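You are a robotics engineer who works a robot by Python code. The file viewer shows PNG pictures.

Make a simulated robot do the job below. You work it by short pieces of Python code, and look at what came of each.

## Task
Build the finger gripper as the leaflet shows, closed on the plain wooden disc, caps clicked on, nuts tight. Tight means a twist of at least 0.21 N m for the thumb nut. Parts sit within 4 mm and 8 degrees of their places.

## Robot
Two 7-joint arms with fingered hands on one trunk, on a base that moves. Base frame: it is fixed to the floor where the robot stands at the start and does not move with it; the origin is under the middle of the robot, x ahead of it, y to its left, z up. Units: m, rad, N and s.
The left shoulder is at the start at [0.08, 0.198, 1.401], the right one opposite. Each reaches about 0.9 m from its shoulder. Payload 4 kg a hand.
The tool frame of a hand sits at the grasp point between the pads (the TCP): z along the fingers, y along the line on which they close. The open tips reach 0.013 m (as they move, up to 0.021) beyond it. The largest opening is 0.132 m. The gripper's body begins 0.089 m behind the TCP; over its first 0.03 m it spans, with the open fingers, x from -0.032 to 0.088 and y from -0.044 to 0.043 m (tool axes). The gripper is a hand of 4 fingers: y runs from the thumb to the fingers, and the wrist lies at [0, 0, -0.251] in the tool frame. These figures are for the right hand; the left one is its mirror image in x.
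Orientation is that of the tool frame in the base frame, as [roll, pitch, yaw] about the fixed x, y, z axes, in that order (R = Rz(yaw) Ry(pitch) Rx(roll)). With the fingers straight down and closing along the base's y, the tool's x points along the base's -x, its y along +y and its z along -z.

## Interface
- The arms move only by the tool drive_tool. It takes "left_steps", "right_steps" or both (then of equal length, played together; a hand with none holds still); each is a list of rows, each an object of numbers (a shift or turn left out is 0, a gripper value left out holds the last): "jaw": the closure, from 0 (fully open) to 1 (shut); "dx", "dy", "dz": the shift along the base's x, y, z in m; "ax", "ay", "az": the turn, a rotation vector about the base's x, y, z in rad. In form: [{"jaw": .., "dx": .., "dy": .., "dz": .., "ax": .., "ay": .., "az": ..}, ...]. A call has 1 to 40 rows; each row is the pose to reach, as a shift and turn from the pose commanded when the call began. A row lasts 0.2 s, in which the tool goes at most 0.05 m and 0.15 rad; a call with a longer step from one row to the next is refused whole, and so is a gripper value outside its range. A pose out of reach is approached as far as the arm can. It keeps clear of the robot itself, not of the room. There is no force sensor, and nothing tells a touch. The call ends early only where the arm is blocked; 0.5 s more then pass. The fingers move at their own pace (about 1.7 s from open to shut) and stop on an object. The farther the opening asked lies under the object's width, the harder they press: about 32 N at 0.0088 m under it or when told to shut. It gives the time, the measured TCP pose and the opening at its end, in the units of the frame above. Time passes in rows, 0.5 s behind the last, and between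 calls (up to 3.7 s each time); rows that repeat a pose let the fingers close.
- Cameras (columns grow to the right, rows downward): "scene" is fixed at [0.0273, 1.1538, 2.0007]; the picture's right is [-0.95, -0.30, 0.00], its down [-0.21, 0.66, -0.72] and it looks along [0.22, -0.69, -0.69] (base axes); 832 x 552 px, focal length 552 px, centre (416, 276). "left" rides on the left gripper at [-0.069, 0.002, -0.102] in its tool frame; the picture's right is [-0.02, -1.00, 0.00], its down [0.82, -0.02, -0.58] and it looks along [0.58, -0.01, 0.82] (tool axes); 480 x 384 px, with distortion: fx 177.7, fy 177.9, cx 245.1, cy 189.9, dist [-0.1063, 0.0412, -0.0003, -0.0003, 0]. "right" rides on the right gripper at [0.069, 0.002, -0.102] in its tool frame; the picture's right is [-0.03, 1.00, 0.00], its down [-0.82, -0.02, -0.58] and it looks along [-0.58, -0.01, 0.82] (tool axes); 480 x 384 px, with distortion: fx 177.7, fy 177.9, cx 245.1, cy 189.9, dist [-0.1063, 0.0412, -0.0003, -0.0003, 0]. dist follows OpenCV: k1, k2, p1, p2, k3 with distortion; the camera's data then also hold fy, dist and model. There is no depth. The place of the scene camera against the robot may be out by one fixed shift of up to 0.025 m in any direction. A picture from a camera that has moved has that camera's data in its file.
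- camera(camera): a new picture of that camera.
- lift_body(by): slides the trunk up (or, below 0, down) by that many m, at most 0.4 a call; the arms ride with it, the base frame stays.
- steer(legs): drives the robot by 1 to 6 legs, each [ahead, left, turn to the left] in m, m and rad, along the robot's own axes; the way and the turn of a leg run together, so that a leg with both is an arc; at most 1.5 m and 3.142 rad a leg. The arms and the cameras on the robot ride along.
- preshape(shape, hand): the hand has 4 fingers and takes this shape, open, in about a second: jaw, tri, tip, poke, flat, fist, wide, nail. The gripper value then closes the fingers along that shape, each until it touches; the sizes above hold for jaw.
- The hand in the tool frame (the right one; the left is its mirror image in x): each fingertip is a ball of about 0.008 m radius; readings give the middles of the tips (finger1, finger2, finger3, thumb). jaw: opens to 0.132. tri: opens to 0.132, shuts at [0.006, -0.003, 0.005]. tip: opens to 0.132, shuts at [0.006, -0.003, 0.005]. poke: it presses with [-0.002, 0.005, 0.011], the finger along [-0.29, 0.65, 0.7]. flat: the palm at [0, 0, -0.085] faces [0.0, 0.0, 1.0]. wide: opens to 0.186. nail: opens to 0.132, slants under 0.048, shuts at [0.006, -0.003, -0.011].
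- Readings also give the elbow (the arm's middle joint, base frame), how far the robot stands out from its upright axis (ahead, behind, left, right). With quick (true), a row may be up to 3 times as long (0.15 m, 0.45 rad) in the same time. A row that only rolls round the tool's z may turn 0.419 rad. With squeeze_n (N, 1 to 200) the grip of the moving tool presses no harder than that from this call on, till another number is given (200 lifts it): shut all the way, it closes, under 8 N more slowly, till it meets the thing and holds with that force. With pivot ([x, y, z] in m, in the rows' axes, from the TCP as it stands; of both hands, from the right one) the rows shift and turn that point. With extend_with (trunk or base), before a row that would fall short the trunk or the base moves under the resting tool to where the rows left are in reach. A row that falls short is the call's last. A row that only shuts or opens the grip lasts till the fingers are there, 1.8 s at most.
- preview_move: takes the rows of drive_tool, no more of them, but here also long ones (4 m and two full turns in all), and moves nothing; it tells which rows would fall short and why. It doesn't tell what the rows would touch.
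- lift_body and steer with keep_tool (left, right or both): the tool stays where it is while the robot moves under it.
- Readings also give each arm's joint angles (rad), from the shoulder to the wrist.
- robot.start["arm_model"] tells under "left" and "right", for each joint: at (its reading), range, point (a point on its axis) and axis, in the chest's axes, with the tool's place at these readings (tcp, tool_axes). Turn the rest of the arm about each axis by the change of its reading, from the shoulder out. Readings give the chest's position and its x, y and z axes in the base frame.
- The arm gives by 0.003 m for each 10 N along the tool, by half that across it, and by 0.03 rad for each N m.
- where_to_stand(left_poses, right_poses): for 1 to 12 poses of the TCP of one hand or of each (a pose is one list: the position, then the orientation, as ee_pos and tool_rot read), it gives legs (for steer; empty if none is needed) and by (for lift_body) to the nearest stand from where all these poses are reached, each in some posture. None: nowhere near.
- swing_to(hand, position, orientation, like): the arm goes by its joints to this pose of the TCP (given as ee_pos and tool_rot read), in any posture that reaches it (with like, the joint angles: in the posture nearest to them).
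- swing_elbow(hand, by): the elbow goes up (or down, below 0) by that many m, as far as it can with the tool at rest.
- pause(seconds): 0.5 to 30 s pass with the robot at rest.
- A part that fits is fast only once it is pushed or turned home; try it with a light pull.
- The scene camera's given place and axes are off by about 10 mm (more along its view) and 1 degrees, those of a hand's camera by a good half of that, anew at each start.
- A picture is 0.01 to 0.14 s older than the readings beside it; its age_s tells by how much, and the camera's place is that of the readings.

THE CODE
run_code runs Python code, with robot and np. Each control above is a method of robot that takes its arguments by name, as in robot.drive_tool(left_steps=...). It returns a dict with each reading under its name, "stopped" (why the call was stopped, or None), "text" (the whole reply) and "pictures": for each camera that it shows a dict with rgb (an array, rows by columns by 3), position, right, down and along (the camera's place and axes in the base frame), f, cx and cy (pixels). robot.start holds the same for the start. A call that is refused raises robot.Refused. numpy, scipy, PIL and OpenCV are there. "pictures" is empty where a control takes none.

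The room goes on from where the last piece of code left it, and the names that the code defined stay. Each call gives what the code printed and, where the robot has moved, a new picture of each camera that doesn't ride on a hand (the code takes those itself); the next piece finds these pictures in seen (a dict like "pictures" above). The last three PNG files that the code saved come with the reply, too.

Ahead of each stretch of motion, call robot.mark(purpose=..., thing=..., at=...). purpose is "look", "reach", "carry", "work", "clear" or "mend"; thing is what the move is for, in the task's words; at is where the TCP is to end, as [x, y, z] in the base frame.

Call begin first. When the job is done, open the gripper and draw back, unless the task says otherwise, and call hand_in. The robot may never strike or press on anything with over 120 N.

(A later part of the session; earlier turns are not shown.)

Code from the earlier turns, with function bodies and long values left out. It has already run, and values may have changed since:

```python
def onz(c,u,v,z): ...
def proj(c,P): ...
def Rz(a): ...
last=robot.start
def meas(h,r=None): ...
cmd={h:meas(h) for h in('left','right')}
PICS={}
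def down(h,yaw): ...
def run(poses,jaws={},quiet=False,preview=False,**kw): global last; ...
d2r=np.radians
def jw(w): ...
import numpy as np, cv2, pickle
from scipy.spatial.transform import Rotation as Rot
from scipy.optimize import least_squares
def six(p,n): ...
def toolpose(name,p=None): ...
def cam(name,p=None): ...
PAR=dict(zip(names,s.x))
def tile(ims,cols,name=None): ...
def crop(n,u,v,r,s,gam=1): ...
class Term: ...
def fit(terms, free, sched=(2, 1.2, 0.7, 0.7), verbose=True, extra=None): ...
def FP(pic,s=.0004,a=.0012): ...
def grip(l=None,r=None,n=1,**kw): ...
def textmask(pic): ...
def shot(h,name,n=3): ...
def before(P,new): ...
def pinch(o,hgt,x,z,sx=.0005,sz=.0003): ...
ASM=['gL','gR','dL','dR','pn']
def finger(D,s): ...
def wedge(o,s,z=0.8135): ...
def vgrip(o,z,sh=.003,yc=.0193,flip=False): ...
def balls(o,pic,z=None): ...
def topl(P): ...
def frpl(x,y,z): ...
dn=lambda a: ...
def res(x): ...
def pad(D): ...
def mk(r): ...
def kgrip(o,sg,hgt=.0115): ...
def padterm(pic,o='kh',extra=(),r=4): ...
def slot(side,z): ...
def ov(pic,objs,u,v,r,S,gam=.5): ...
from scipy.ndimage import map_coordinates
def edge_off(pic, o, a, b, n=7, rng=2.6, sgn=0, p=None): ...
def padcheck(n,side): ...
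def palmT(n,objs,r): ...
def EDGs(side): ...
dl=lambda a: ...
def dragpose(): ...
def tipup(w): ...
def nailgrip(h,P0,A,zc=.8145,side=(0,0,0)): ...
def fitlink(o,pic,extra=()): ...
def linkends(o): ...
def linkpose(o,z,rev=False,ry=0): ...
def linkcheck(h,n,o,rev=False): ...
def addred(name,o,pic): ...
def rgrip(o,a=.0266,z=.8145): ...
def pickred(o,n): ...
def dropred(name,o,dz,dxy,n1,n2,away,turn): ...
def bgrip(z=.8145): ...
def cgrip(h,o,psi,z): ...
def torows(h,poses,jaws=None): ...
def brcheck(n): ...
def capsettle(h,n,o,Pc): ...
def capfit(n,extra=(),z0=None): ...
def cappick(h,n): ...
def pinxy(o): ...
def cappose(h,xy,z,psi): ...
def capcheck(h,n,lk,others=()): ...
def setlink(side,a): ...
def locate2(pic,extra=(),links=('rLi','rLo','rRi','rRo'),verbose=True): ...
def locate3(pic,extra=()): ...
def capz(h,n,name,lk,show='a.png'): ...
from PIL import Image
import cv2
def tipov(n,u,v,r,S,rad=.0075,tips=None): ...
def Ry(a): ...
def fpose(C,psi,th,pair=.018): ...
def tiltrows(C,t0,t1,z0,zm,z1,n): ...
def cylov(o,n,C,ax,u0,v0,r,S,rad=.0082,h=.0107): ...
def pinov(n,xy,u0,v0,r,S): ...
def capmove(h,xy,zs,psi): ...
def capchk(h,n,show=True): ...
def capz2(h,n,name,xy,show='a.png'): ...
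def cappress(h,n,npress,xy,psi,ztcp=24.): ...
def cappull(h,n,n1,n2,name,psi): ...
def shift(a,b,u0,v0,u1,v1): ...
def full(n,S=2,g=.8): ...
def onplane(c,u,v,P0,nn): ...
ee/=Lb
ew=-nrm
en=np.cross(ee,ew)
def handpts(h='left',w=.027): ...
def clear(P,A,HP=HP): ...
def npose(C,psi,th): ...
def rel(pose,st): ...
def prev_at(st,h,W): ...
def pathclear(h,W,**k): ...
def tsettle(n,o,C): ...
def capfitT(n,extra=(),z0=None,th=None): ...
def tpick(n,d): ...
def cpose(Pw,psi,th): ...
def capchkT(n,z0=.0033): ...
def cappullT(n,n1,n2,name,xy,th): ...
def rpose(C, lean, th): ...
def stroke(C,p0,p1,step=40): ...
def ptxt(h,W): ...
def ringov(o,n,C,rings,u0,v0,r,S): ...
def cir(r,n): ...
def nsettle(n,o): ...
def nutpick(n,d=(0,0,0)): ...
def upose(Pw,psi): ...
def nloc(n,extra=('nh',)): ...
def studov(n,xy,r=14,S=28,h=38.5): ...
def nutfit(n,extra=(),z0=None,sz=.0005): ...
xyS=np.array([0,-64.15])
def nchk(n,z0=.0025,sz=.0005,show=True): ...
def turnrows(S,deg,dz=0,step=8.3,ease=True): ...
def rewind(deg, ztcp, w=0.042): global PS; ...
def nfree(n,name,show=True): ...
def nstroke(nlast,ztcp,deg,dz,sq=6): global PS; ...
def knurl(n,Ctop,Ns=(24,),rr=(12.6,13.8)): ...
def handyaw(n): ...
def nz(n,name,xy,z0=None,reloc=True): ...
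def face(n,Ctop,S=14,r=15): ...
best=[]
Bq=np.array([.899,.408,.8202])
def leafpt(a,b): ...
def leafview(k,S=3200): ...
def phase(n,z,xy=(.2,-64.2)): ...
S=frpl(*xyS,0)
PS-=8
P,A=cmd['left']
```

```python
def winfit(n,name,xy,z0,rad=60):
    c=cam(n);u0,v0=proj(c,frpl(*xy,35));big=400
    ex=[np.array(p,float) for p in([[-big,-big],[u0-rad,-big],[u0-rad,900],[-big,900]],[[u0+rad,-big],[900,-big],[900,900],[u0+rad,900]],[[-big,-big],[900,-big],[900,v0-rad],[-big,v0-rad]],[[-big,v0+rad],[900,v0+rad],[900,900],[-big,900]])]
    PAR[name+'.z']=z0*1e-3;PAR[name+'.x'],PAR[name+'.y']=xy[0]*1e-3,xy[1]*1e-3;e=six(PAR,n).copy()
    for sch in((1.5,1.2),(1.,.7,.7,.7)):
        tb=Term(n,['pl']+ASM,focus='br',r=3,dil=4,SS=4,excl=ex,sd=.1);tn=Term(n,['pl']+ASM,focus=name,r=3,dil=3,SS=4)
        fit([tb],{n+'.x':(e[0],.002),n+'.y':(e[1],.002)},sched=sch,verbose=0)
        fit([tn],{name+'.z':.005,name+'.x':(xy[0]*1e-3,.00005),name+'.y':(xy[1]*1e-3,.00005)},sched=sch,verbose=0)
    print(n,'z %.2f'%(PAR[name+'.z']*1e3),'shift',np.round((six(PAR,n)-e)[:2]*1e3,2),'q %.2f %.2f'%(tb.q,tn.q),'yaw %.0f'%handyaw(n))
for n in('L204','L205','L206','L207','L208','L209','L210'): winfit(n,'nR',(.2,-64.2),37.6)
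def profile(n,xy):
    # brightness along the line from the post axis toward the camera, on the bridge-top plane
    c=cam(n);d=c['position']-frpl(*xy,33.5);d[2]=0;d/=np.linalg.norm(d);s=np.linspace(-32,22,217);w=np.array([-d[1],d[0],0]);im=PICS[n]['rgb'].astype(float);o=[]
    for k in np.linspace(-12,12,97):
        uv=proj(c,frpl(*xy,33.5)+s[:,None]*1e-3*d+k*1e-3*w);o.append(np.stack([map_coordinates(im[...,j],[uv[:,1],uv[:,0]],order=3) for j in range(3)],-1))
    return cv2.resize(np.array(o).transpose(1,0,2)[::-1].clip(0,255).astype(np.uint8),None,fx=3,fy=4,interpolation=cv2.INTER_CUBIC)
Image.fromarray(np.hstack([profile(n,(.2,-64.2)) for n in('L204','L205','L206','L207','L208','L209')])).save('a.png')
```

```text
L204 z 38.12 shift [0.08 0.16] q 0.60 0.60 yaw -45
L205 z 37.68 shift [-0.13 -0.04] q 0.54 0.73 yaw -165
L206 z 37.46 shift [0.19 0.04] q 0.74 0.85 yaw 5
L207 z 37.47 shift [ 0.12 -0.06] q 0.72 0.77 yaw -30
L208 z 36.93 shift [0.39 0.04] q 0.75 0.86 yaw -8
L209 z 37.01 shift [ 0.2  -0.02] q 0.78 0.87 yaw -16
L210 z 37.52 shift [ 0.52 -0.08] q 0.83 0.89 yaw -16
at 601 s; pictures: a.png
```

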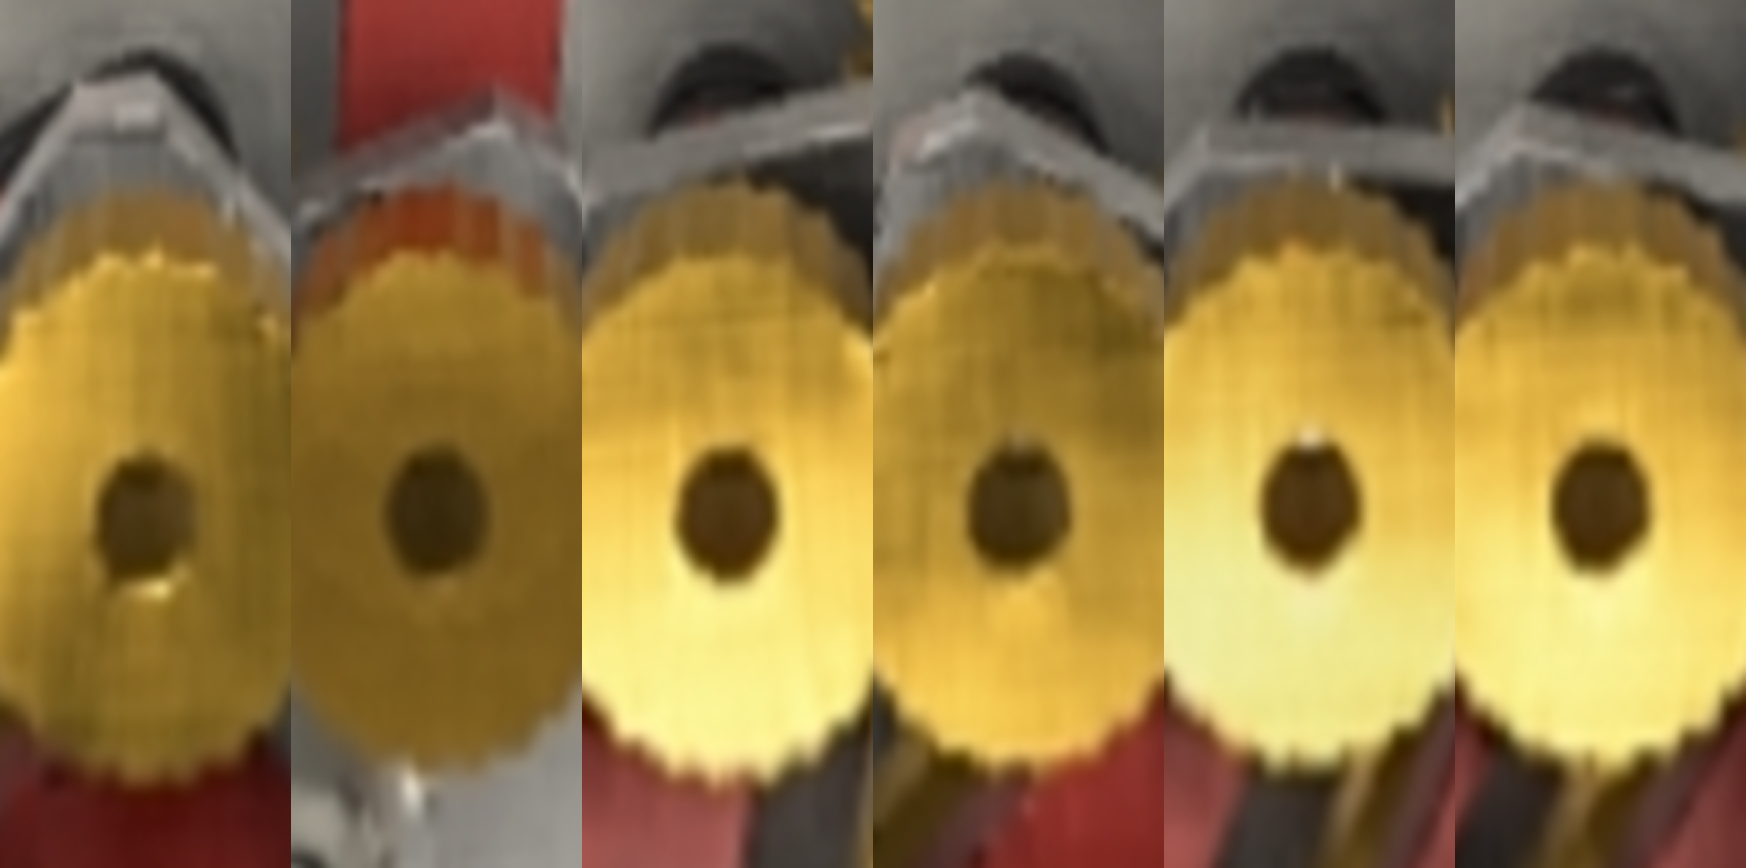

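```python
def nstroke(ztcp,deg,dz,sq=6,step=13):
    global PS
    p=npose(frpl(*xyS,ztcp+11),PS,0)
    run({'left':[p]*4},{'left':[1.]*4},squeeze_n=sq,quiet=True);g=last['left_fingertips']
    S=frpl(*xyS,0);S[2]=0;n=int(np.ceil(abs(deg)/step))+1;P,A=cmd['left'];rows=[]
    w=np.ones(n);w[0]=w[-1]=.5;f=np.cumsum(w)/w.sum()
    for s in f: R=Rz(d2r(deg*s));rows.append((S+R@(P-S)+[0,0,dz*s*1e-3],R@A))
    run({'left':rows},quiet=True,quick=step>8.5);PS+=deg;print('grip',g[0][1],g[3][1],'end',last['left_fingertips'],last['stopped'],'q7',last['left_joint angles'][6])
def nlook(n,name,z0,xy=(.2,-64.2),anchor=False):
    shot('left',n);PAR[n+'.z']=0;PAR[name+'.z']=z0*1e-3;nloc(n,());winfit(n,name,xy,z0);z=PAR[name+'.z']*1e3;phase(n,z,xy)
    print('   err',np.round((toolpose(n)[0]-cmd['left'][0])*1e3,1),'tcp %.1f'%topl(toolpose(n)[0])[2])
    if anchor: cmd['left']=(toolpose(n)[0],cmd['left'][1])
    return z
xyS=np.array([.2,-64.2]);print(PS)
rewind(-28-PS,35.6,.040);z=nlook('L211','nR',37,anchor=True)
nstroke(z-1.6,-352,-1.0);z=nlook('L212','nR',z-.6)
tile([crop('L211',253,160,50,8,.9),crop('L212',253,160,50,8,.9)],2,'a.png')
```

```text
-376
L211 corr [ 0.4  0.7 -1.1 -1.1 -3.5 -0.1] [0.6, 0.69, 0.47, 0.6, 0.79, 0.75]
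L211 z 36.60 shift [ 0.1 -0. ] q 0.70 0.75 yaw -28
L211 amp 0.013 world phase 13.0 hand phase 11.0 hand yaw -27.94
   err [-0.7 -0.1 -0.3] tcp 35.3
grip 0.0202 -0.0183 end [[-0.0179, 0.0199, -0.0098], [0.0181, 0.0059, -0.0107], [0.0179, -0.0058, -0.011], [-0.0187, -0.0183, -0.0108]] None q7 -2.784
L212 corr [ 0.3  0.9 -1.  -3.1 -3.1 -0.4] [0.66, 0.82, 0.55, 0.66, 0.88]
L212 z 35.69 shift [ 0.13 -0.05] q 0.84 0.90 yaw -20
L212 amp 0.009 world phase 8.2 hand phase 13.5 hand yaw -20.28
   err [ 0.6 -0.1  1.7] tcp 35.7
at 615 s; pictures: scene, a.png
```

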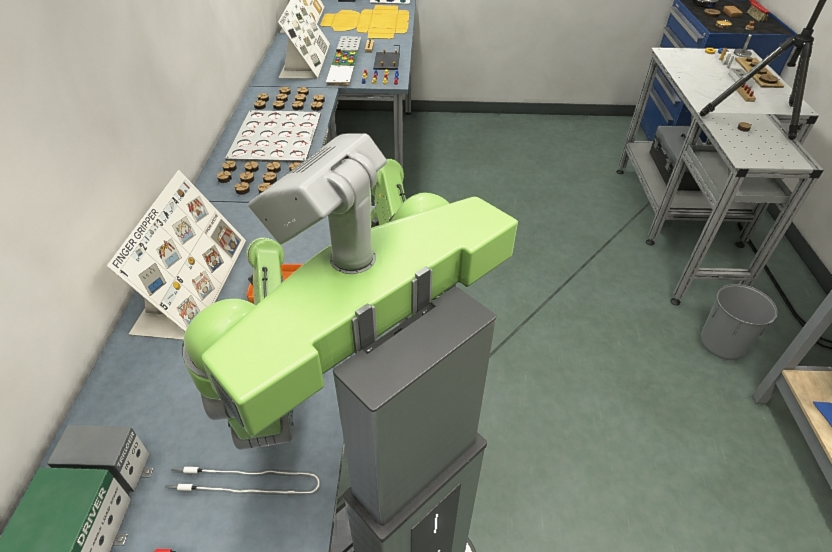

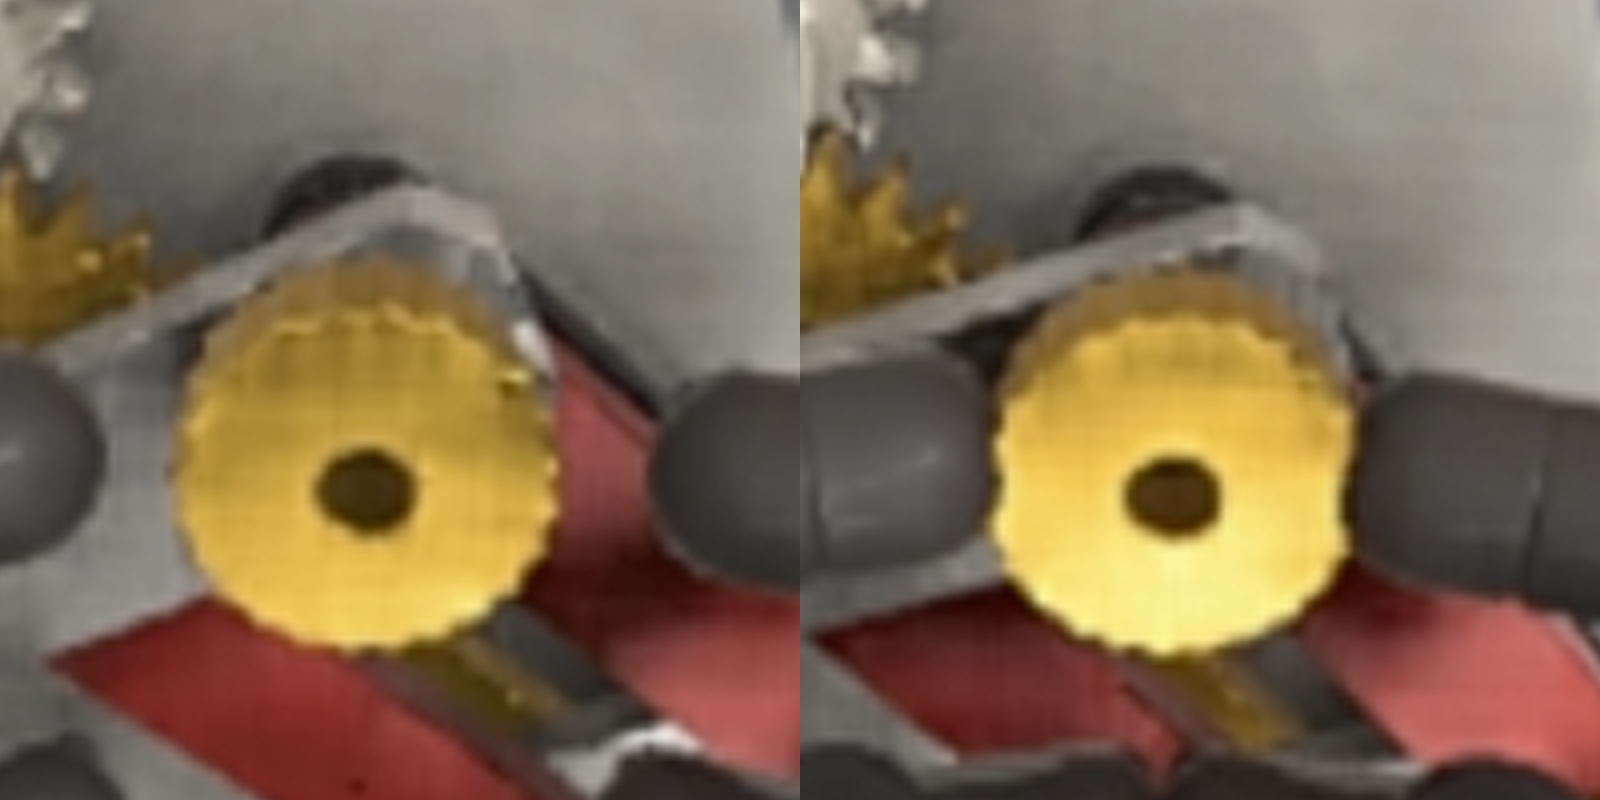

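```python
rewind(352,33.8,.040);z=nlook('L213','nR',35.7,anchor=True)
nstroke(z-2.0,-352,-1.6);z=nlook('L214','nR',z-.9)
tile([crop('L213',253,160,50,8,.9),crop('L214',253,160,50,8,.9)],2,'a.png')
```

```text
L213 corr [ 0.2  0.9 -0.9 -0.2 -2.7 -0.9] [0.61, 0.71, 0.53, 0.64, 0.77, 0.51]
L213 z 35.61 shift [0.03 0.01] q 0.71 0.78 yaw -28
L213 amp 0.010 world phase 8.5 hand phase 6.7 hand yaw -28.16
   err [0.9 0.2 0.9] tcp 34.7
grip 0.022 -0.0214 end [[-0.0189, 0.0201, -0.0106], [0.0181, 0.0057, -0.0117], [0.0173, -0.0066, -0.0128], [-0.0173, -0.0179, -0.0104]] None q7 -2.806
L214 corr [ 0.1  0.1 -0.6 -0.6 -3.5 -0.6] [0.68, 0.81, 0.57, 0.66, 0.85]
L214 z 34.69 shift [0.04 0.02] q 0.81 0.87 yaw -20
L214 amp 0.011 world phase 0.7 hand phase 6.0 hand yaw -20.35
   err [ 0.1 -1.   0.3] tcp 32.4
at 629 s; pictures: scene, a.png
```

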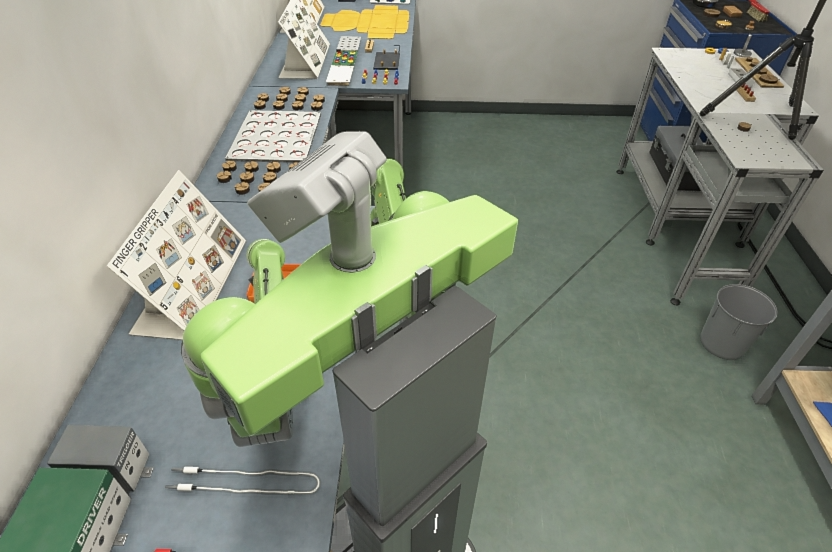

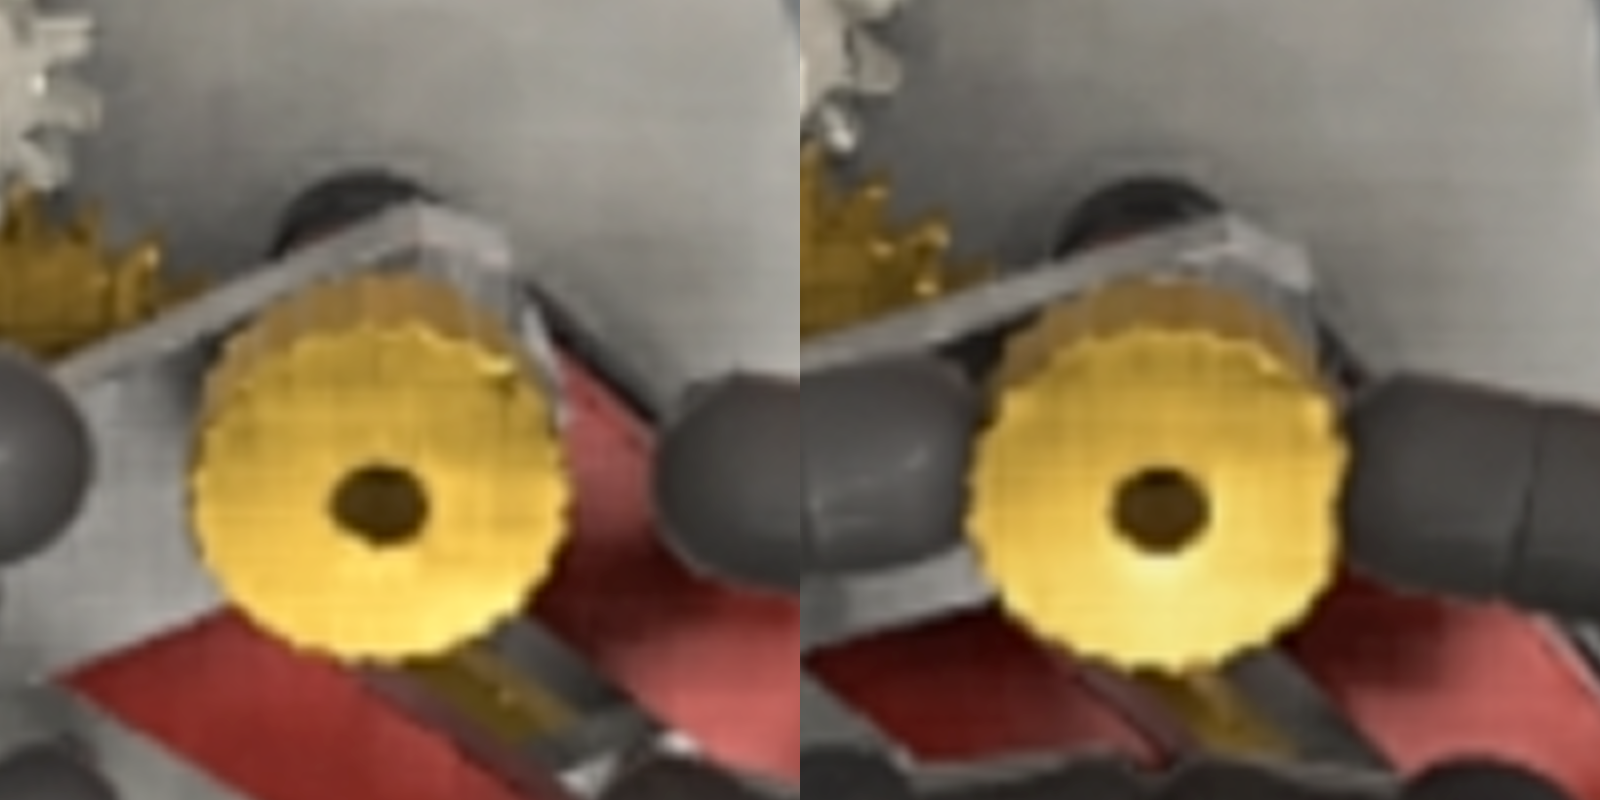

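```python
rewind(352,33.0,.040);z=nlook('L215','nR',34.7,anchor=True)
nstroke(32.8,-352,-.8);z=nlook('L216','nR',z-.9)
tile([crop('L215',253,160,50,8,.9),crop('L216',253,160,50,8,.9)],2,'a.png')
```

```text
L215 corr [ 0.5  0.3 -0.  -3.3 -2.8 -2. ] [0.6, 0.7, 0.49, 0.61, 0.78, 0.54]
L215 z 34.81 shift [-0.1   0.02] q 0.70 0.77 yaw -28
L215 amp 0.014 world phase 0.4 hand phase 13.6 hand yaw -28.17
   err [ 0.4  0.1 -0.4] tcp 32.6
grip 0.0205 -0.0192 end [[-0.0178, 0.0211, -0.0112], [0.018, 0.0072, -0.0112], [0.0186, -0.0059, -0.0117], [-0.0197, -0.0177, -0.0099]] None q7 -2.801
L216 corr [ 0.4  0.5 -0.2 -0.9 -1.   0.6] [0.66, 0.8, 0.53, 0.64, 0.83]
L216 z 34.22 shift [-0.09  0.11] q 0.80 0.86 yaw -20
L216 amp 0.013 world phase 13.6 hand phase 3.9 hand yaw -20.34
   err [ 1.  -0.8  0.1] tcp 32.1
at 643 s; pictures: scene, a.png
```

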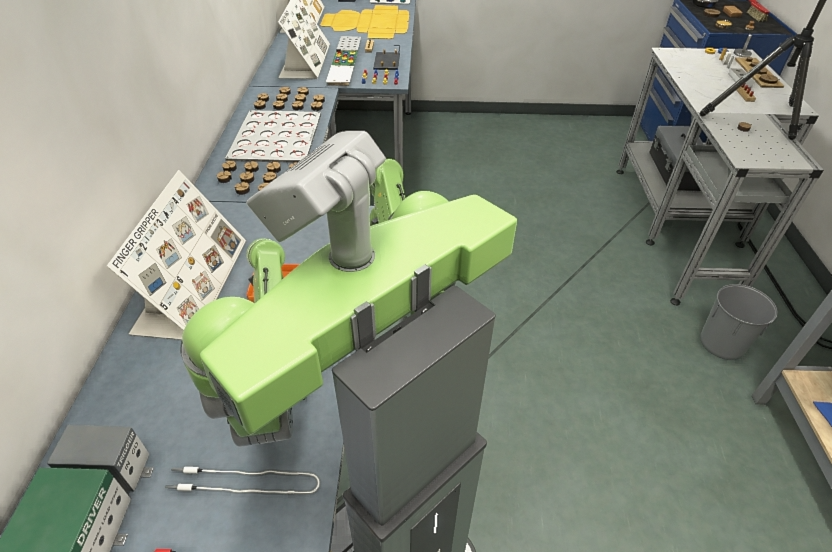

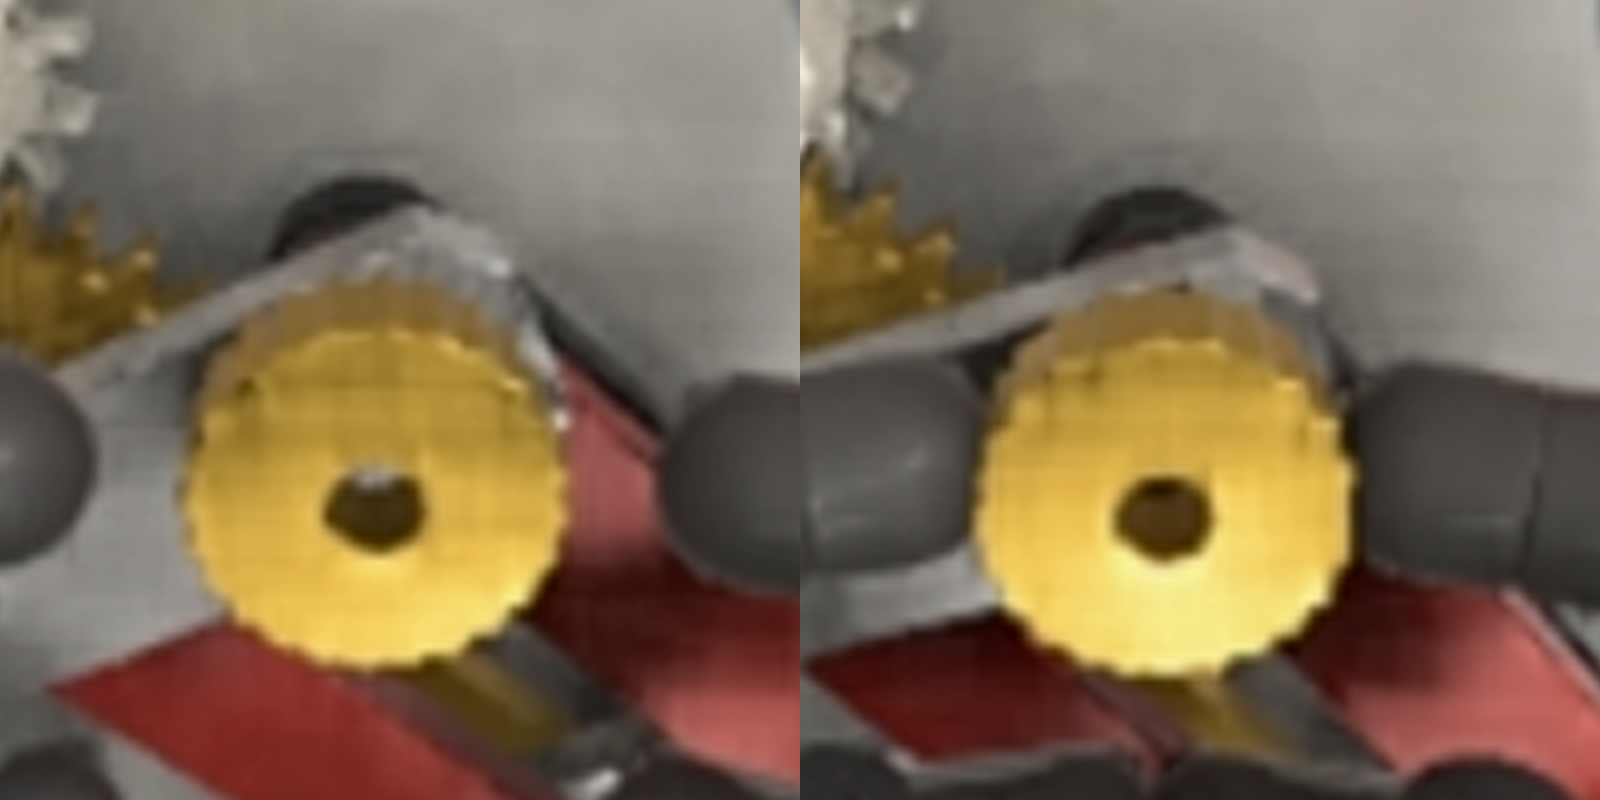

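```python
def relyaw(n1,n2):
    # camera yaw change about the vertical between two near-identical pictures, from the static scene
    e=six(PAR,n1).copy();P1,A1=toolpose(n1);objs=['pl']+ASM
    c1=cam(n1);im1=cv2.cvtColor(PICS[n1]['rgb'].astype(np.float32),cv2.COLOR_RGB2GRAY);im2=cv2.cvtColor(PICS[n2]['rgb'].astype(np.float32),cv2.COLOR_RGB2GRAY)
    g1=cv2.GaussianBlur(im1,(0,0),1.);g2=cv2.GaussianBlur(im2,(0,0),1.);g1=g1-cv2.GaussianBlur(im1,(0,0),4);g2=g2-cv2.GaussianBlur(im2,(0,0),4)
    vv,uu=np.mgrid[6:128,6:474];m=np.abs(g1[6:128,6:474])>2.5;uu=uu[m];vv=vv[m]
    X=np.array([onz(c1,u,v,.835) for u,v in zip(uu[::2],vv[::2])]);t=g1[vv[::2],uu[::2]]
    def f(x):
        R=Rot.from_rotvec([x[4],x[5],x[3]]).as_matrix();Xc=P1+(X-P1-x[:3])@R;uv=proj(c1,Xc)
        return np.r_[map_coordinates(g2,[uv[:,1],uv[:,0]],order=3,mode='nearest')-t,x[4:]*2000]
    s=least_squares(f,np.zeros(6),x_scale=[1e-3]*3+[.005]*3,diff_step=None,loss='soft_l1',f_scale=2.,jac='3-point');print(n1,n2,'shift mm',np.round(s.x[:3]*1e3,2),'yaw mrad %.1f'%(s.x[3]*1e3),'tilt',np.round(s.x[4:]*1e3,1),'rms %.2f of %.2f'%(np.sqrt((s.fun**2).mean()),t.std()));return s.x
q7a=last['left_joint angles'];ra=last['left_tool_rot']
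grip(l=jw(.040),n=2,quiet=True);shot('left','L217');print(q7a,last['left_joint angles'],ra,last['left_tool_rot'])
x=relyaw('L216','L217')
rewind(150,32.8,.040);z=nlook('L218','nR',34.2,anchor=True)
tile([crop('L217',253,160,50,8,.9),crop('L218',253,160,50,8,.9)],2,'a.png')
```

```text
[-0.576, 0.218, 0.579, 1.227, 1.182, -2.74, -2.801] [-0.576, 0.218, 0.579, 1.227, 1.18, -2.737, -2.8] [3.136, -0.001, 2.786] [3.136, -0.001, 2.791]
L216 L217 shift mm [-1.09  0.43 -0.01] yaw mrad 3.8 tilt [-0.6 -2.8] rms 3.58 of 14.76
L218 corr [-1.   0.3  0.9  1.2 -3.8  0.5] [0.54, 0.7, 0.42, 0.52, 0.6, 0.83]
L218 z 34.26 shift [ 0.07 -0.41] q 0.73 0.82 yaw 130
L218 amp 0.021 world phase 14.0 hand phase 4.0 hand yaw 130.07
   err [ 0.8 -1.3  0.3] tcp 33.1
at 647 s; pictures: scene, a.png
```

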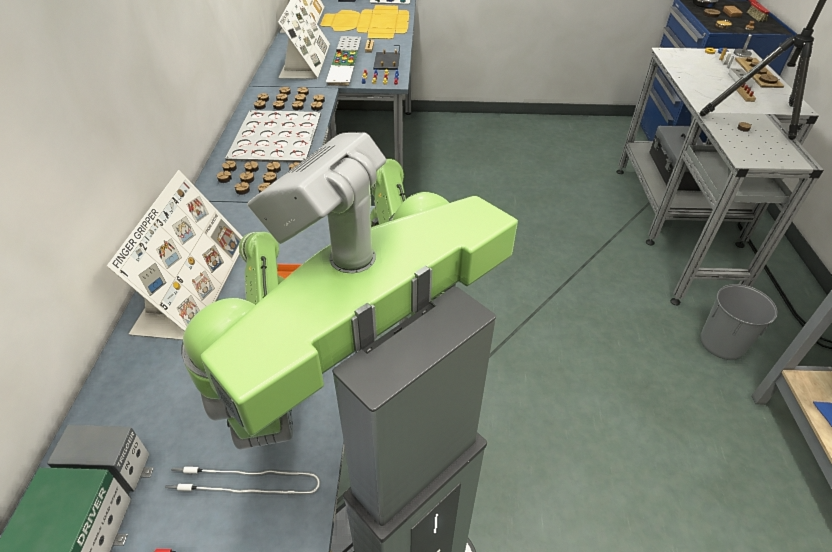

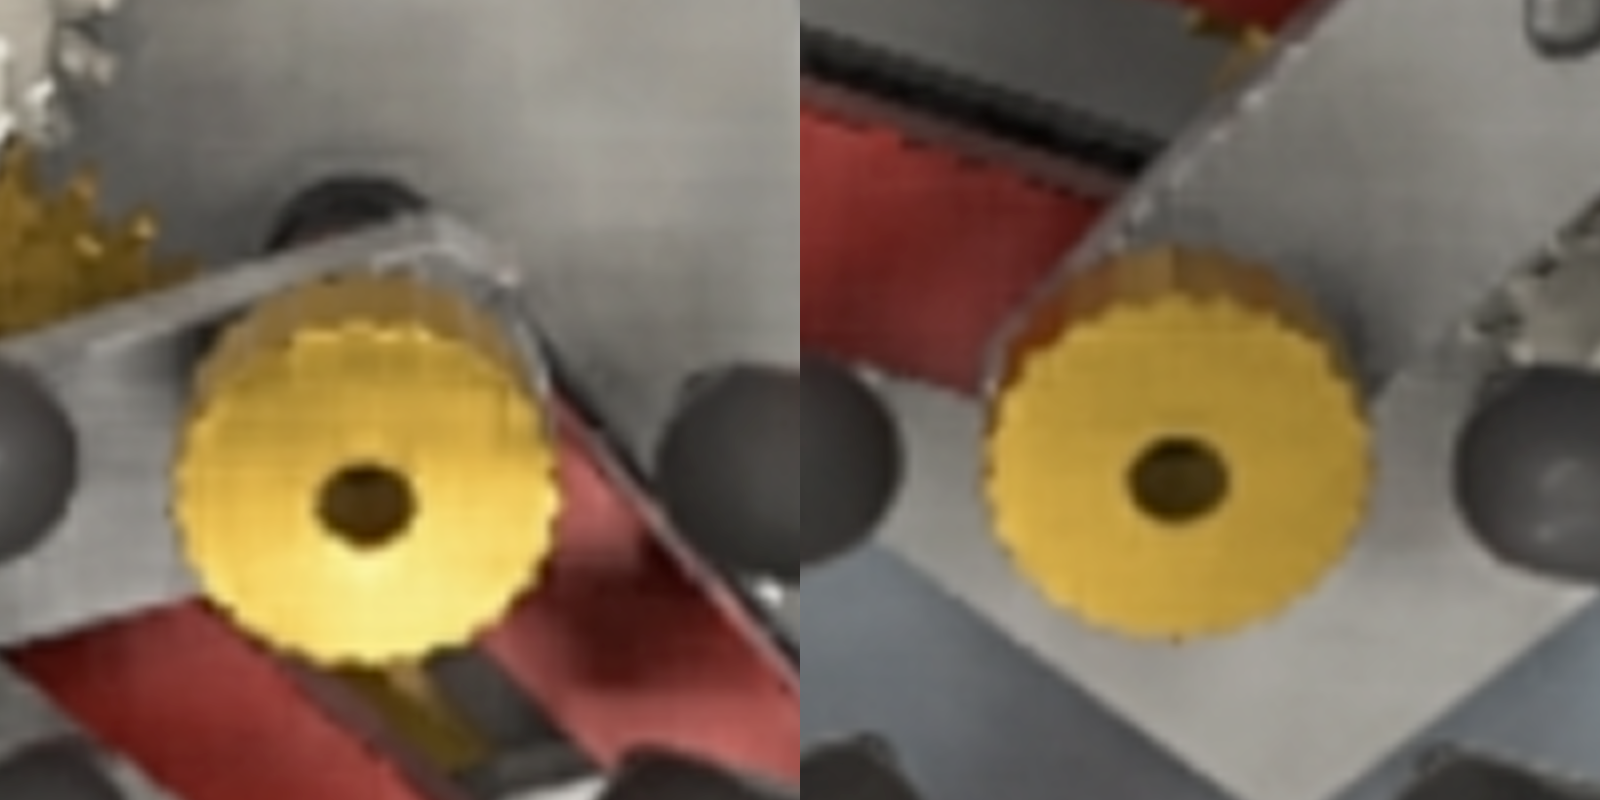

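```python
def tstep(n,deg,name='nR',z0=34.2):
    global PS
    S=frpl(*xyS,0);S[2]=0
    run({'left':turnrows(S,-deg)},quiet=True);PS-=deg
    z=nlook(n,name,z0,tuple(xyS));e=Rot.from_matrix(meas('left')[1]@cmd['left'][1].T).as_rotvec()[2];e2=Rot.from_matrix(toolpose(n)[1]@cmd['left'][1].T).as_rotvec()[2]
    print('   lag mrad reading %.1f picture %.1f'%(e*1e3,e2*1e3),last['left_fingertips'],last['stopped'])
p=npose(frpl(*xyS,32.0+11),PS,0)
run({'left':[p]*3},{'left':[1.]*3},squeeze_n=25,quiet=True);tstep('L219',0) if False else None
z=nlook('L219','nR',34.2);print('lag0 %.1f'%(Rot.from_matrix(meas('left')[1]@cmd['left'][1].T).as_rotvec()[2]*1e3),last['left_fingertips'])
tstep('L220',10)
tile([crop('L219',253,160,50,8,.9),crop('L220',253,160,50,8,.9)],2,'a.png')
```

```text
L219 corr [ 0.3  1.6 -0.9  0.6 -5.2  2.4] [0.53, 0.72, 0.26, 0.54, 0.6, 0.83]
L219 z 34.12 shift [ 0.01 -0.42] q 0.76 0.78 yaw 130
L219 amp 0.020 world phase 13.8 hand phase 3.8 hand yaw 130.06
   err [-0.8  0.2  0. ] tcp 32.0
lag0 -1.3 [[-0.0178, 0.0224, -0.0101], [0.018, 0.0124, -0.011], [0.0178, -0.0116, -0.0111], [-0.0187, -0.0223, -0.0101]]
L220 corr [-0.  -0.5 -0.7  3.1 -3.5  4.5] [0.45, 0.76, 0.32, 0.53, 0.63, 0.86]
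L220 z 33.92 shift [ 0.19 -0.31] q 0.82 0.90 yaw 120
L220 amp 0.020 world phase 13.3 hand phase 13.1 hand yaw 120.27
   err [-0.9  2.4 -0.7] tcp 31.3
   lag mrad reading 0.2 picture 4.7 [[-0.0182, 0.0182, -0.0114], [0.0184, 0.005, -0.0119], [0.0183, -0.005, -0.0121], [-0.019, -0.0178, -0.0115]] None
at 650 s; pictures: scene, a.png
```

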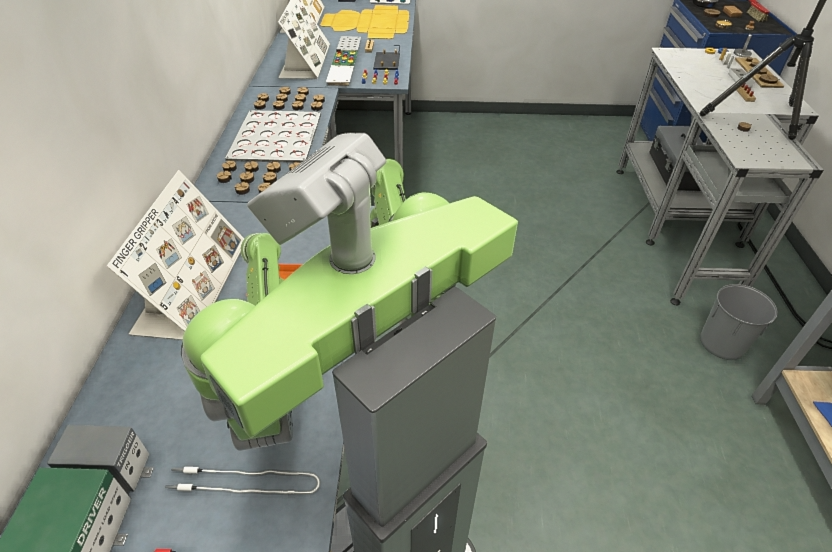

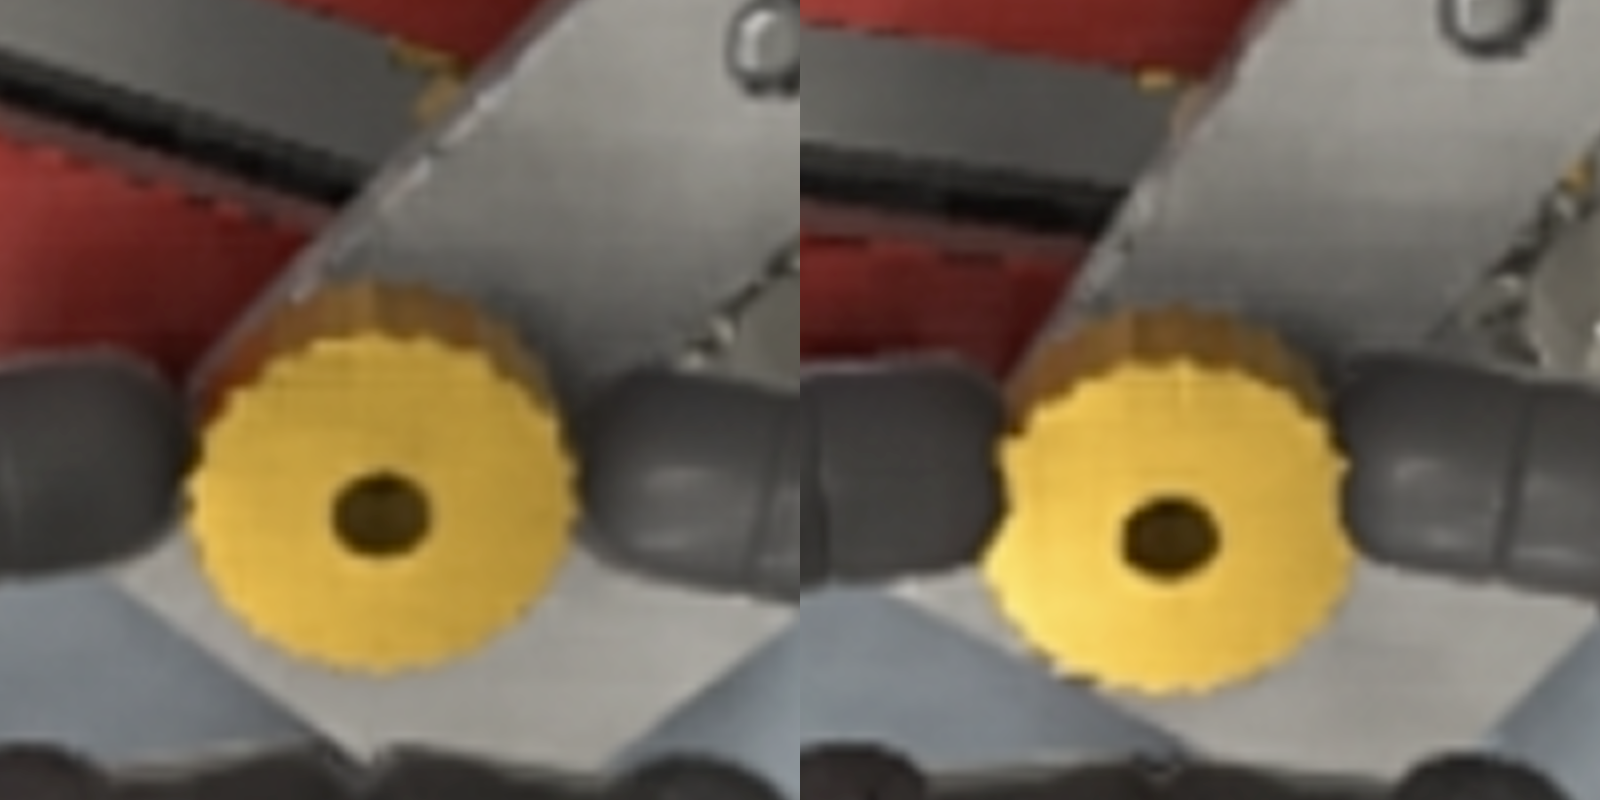

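```python
tstep('L221',12)
tile([crop('L220',253,160,50,8,.9),crop('L221',253,160,50,8,.9)],2,'a.png')
```

```text
L221 corr [-0.8  0.3  1.3  3.1 -1.2  6.7] [0.37, 0.8, 0.45, 0.67, 0.66, 0.84]
L221 z 34.27 shift [ 0.17 -0.14] q 0.84 0.91 yaw 109
L221 amp 0.016 world phase 9.9 hand phase 6.3 hand yaw 108.60
   err [-1.1  4.1 -0.5] tcp 31.5
   lag mrad reading 3.6 picture 10.4 [[-0.0182, 0.0182, -0.0114], [0.0184, 0.005, -0.0119], [0.0183, -0.005, -0.0121], [-0.019, -0.0178, -0.0115]] None
at 651 s; pictures: scene, a.png
```

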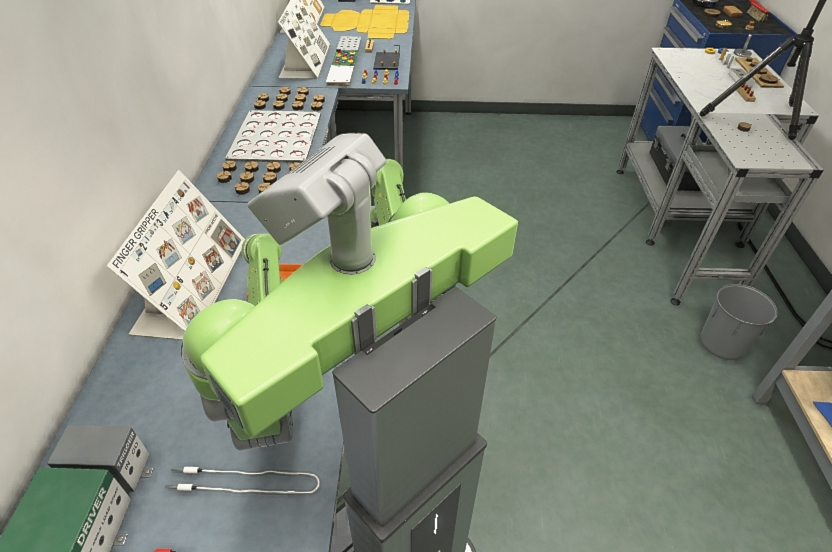

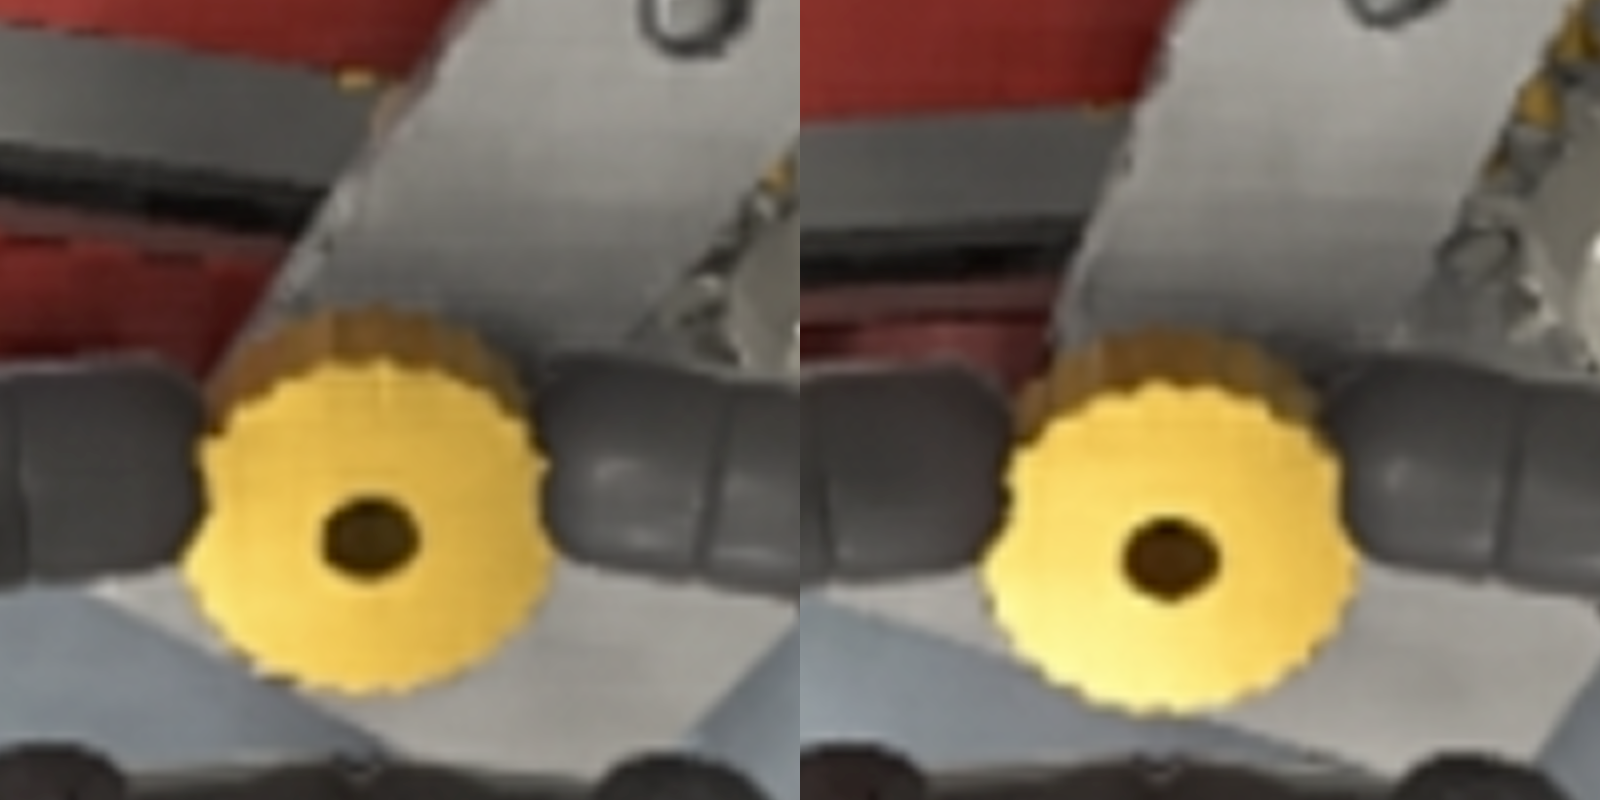

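```python
ra=last['left_tool_rot'];qa=last['left_joint angles']
grip(l=jw(.038),n=3,quiet=True);z=nlook('L222','nR',34.2,anchor=True);print(ra,last['left_tool_rot'],qa,last['left_joint angles'])
A=down('left',d2r(PS));Pc=frpl(*xyS,32.2);P=cmd['left'][0]
run({'left':[((P+Pc)/2,A),(Pc,A)]},quiet=True)
z=nlook('L223','nR',34.2);print(topl(toolpose('L223')[0]))
tile([crop('L222',253,180,60,7,.9),tipov('L223',253,180,60,7)],2,'a.png')
```

```text
L222 corr [  1.2   5.7  11.7 -22.5 -28.8 127.1] [0.03, 0.16, 0.03, 0.43, 0.05, 0.26]
L222 z 34.79 shift [ 0.39 -0.88] q 0.33 0.36 yaw 115
L222 amp 0.001 world phase 12.9 hand phase 2.8 hand yaw 115.08
   err [-0.3  5.3 11.1] tcp 43.1
[3.141, 0.0, -1.253] [3.141, 0.002, -1.26] [-0.555, 0.202, 0.853, 0.834, 0.925, -2.421, -0.834] [-0.557, 0.211, 0.85, 0.829, 0.927, -2.421, -0.84]
L223 corr [ 0.1  0.7  2.   0.5 -1.5  1.9] [0.39, 0.75, 0.47, 0.78, 0.63, 0.83]
L223 z 34.30 shift [ 0.06 -0.23] q 0.77 0.90 yaw 108
L223 amp 0.009 world phase 7.6 hand phase 4.6 hand yaw 107.97
   err [-0.8 -4.3 -9. ] tcp 23.2
[ -0.465  -68.5363  23.1886]
at 653 s; pictures: scene, a.png
```

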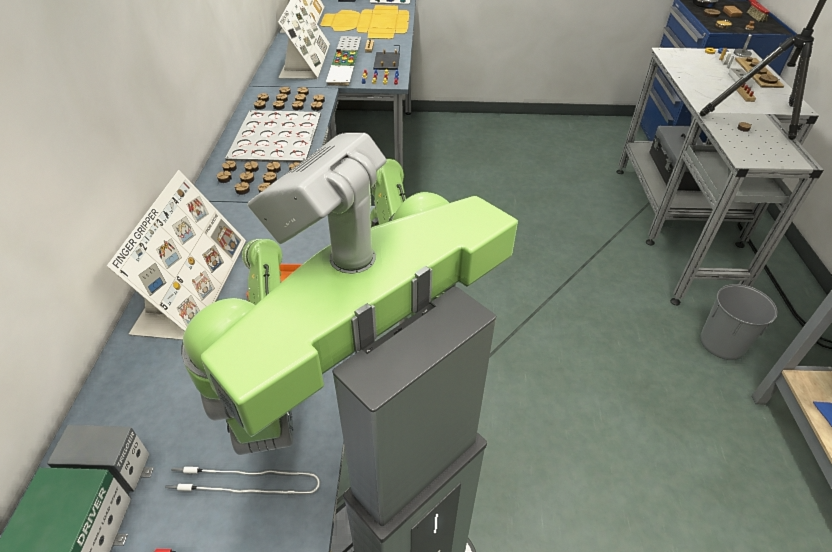

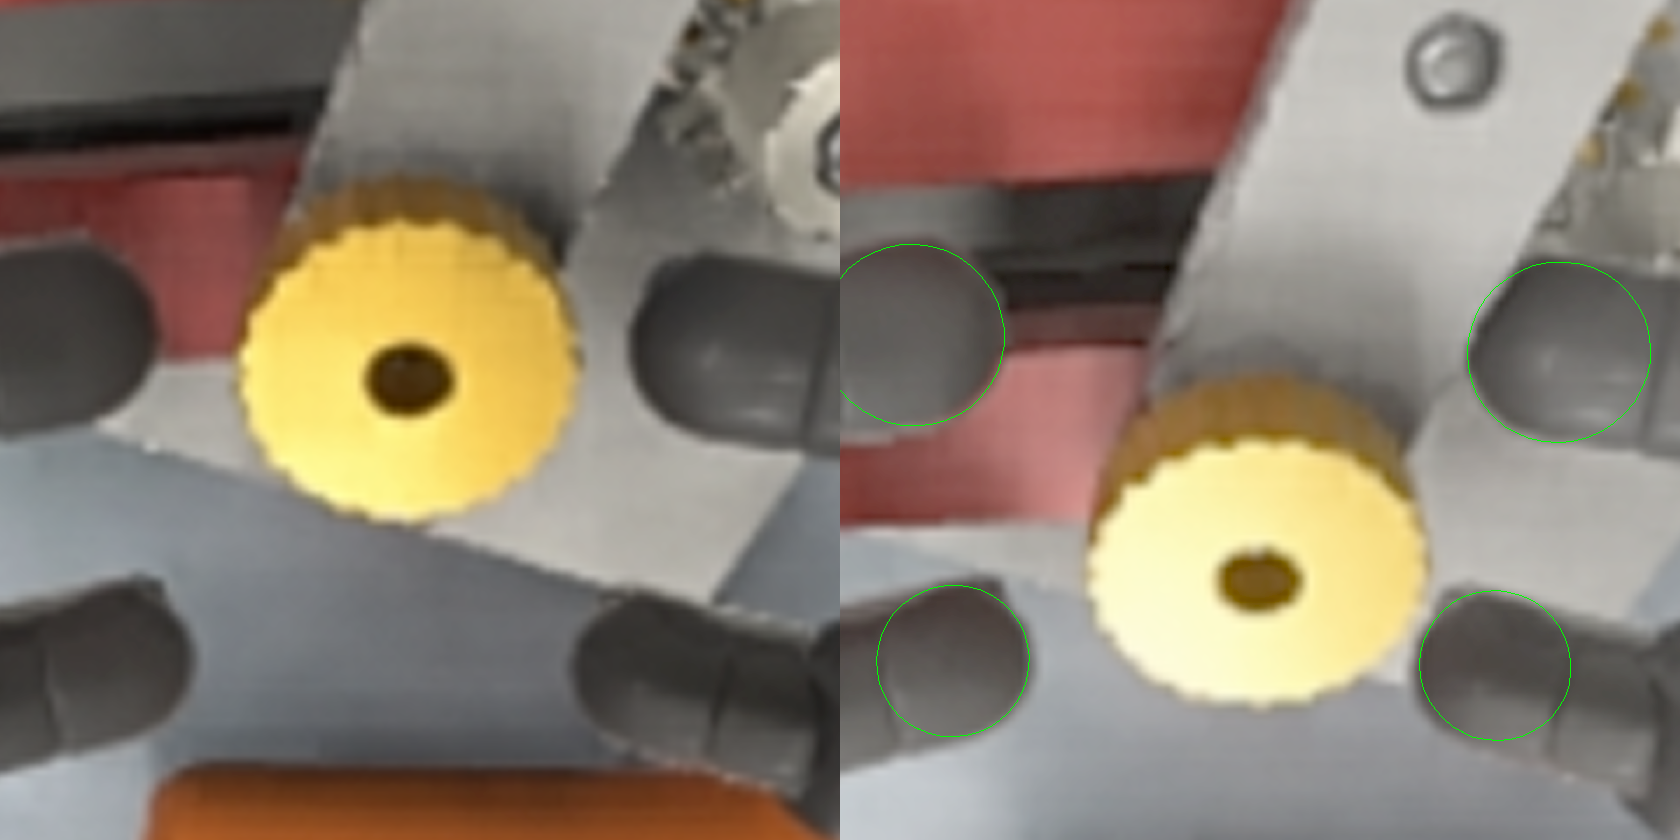

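```python
def nloc(n,extra=('nh',),pre=True):
    for k in 'x y z rx ry rz'.split(): PAR[n+'.'+k]=0
    objs=['pl']+ASM+list(extra)
    T=[Term(n,objs,focus='pl:palm',r=4,dil=7,SS=3,excl=[textmask(n)],sd=.1),Term(n,objs,focus='br',r=4,dil=5,SS=3,sd=.1)]
    for o in('pn','rRo','rLo','rRi','rLi'):
        try:
            t=Term(n,objs,focus=o,r=4,dil=5,SS=3,sd=.1)
            if t.m.sum()>300: T.append(t)
        except Exception: pass
    fit(T,FP(n,.0015,.0015),sched=(3,2.5,2,1.5,1.2,.7,.7),verbose=0);e=six(PAR,n);print(n,'corr',np.round(e*1e3,1),[round(float(t.q),2) for t in T])
    if np.abs(e[:3]).max()>.0045 or T[1].q<.4: raise RuntimeError('bad fit')
cmd['left']=(toolpose('L223')[0]-[0,0,.0005],toolpose('L223')[1]);P=cmd['left'][0]
robot.mark(purpose='mend',thing='thumb nut',at=[float(x) for x in Pc])
run({'left':[(np.r_[P[:2],Pc[2]],A),(Pc,A)]},quiet=True)
z=nlook('L224','nR',34.2);print(topl(toolpose('L224')[0]))
tile([crop('L224',253,150,100,4,.9),ov('L224',['pl']+ASM,253,150,100,4,.9)],2,'a.png')
```

```text
L224 corr [ 1.3  1.3 -0.2  1.9 -0.1  0.7] [0.41, 0.72, 0.44, 0.83, 0.6, 0.83]
L224 z 34.23 shift [ 0.21 -0.15] q 0.71 0.90 yaw 108
L224 amp 0.005 world phase 9.3 hand phase 6.4 hand yaw 107.90
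   err [-1.2 -0.2 -0.3] tcp 31.9
[ -0.9511 -64.4696  31.9237]
at 654 s; pictures: scene, a.png
```

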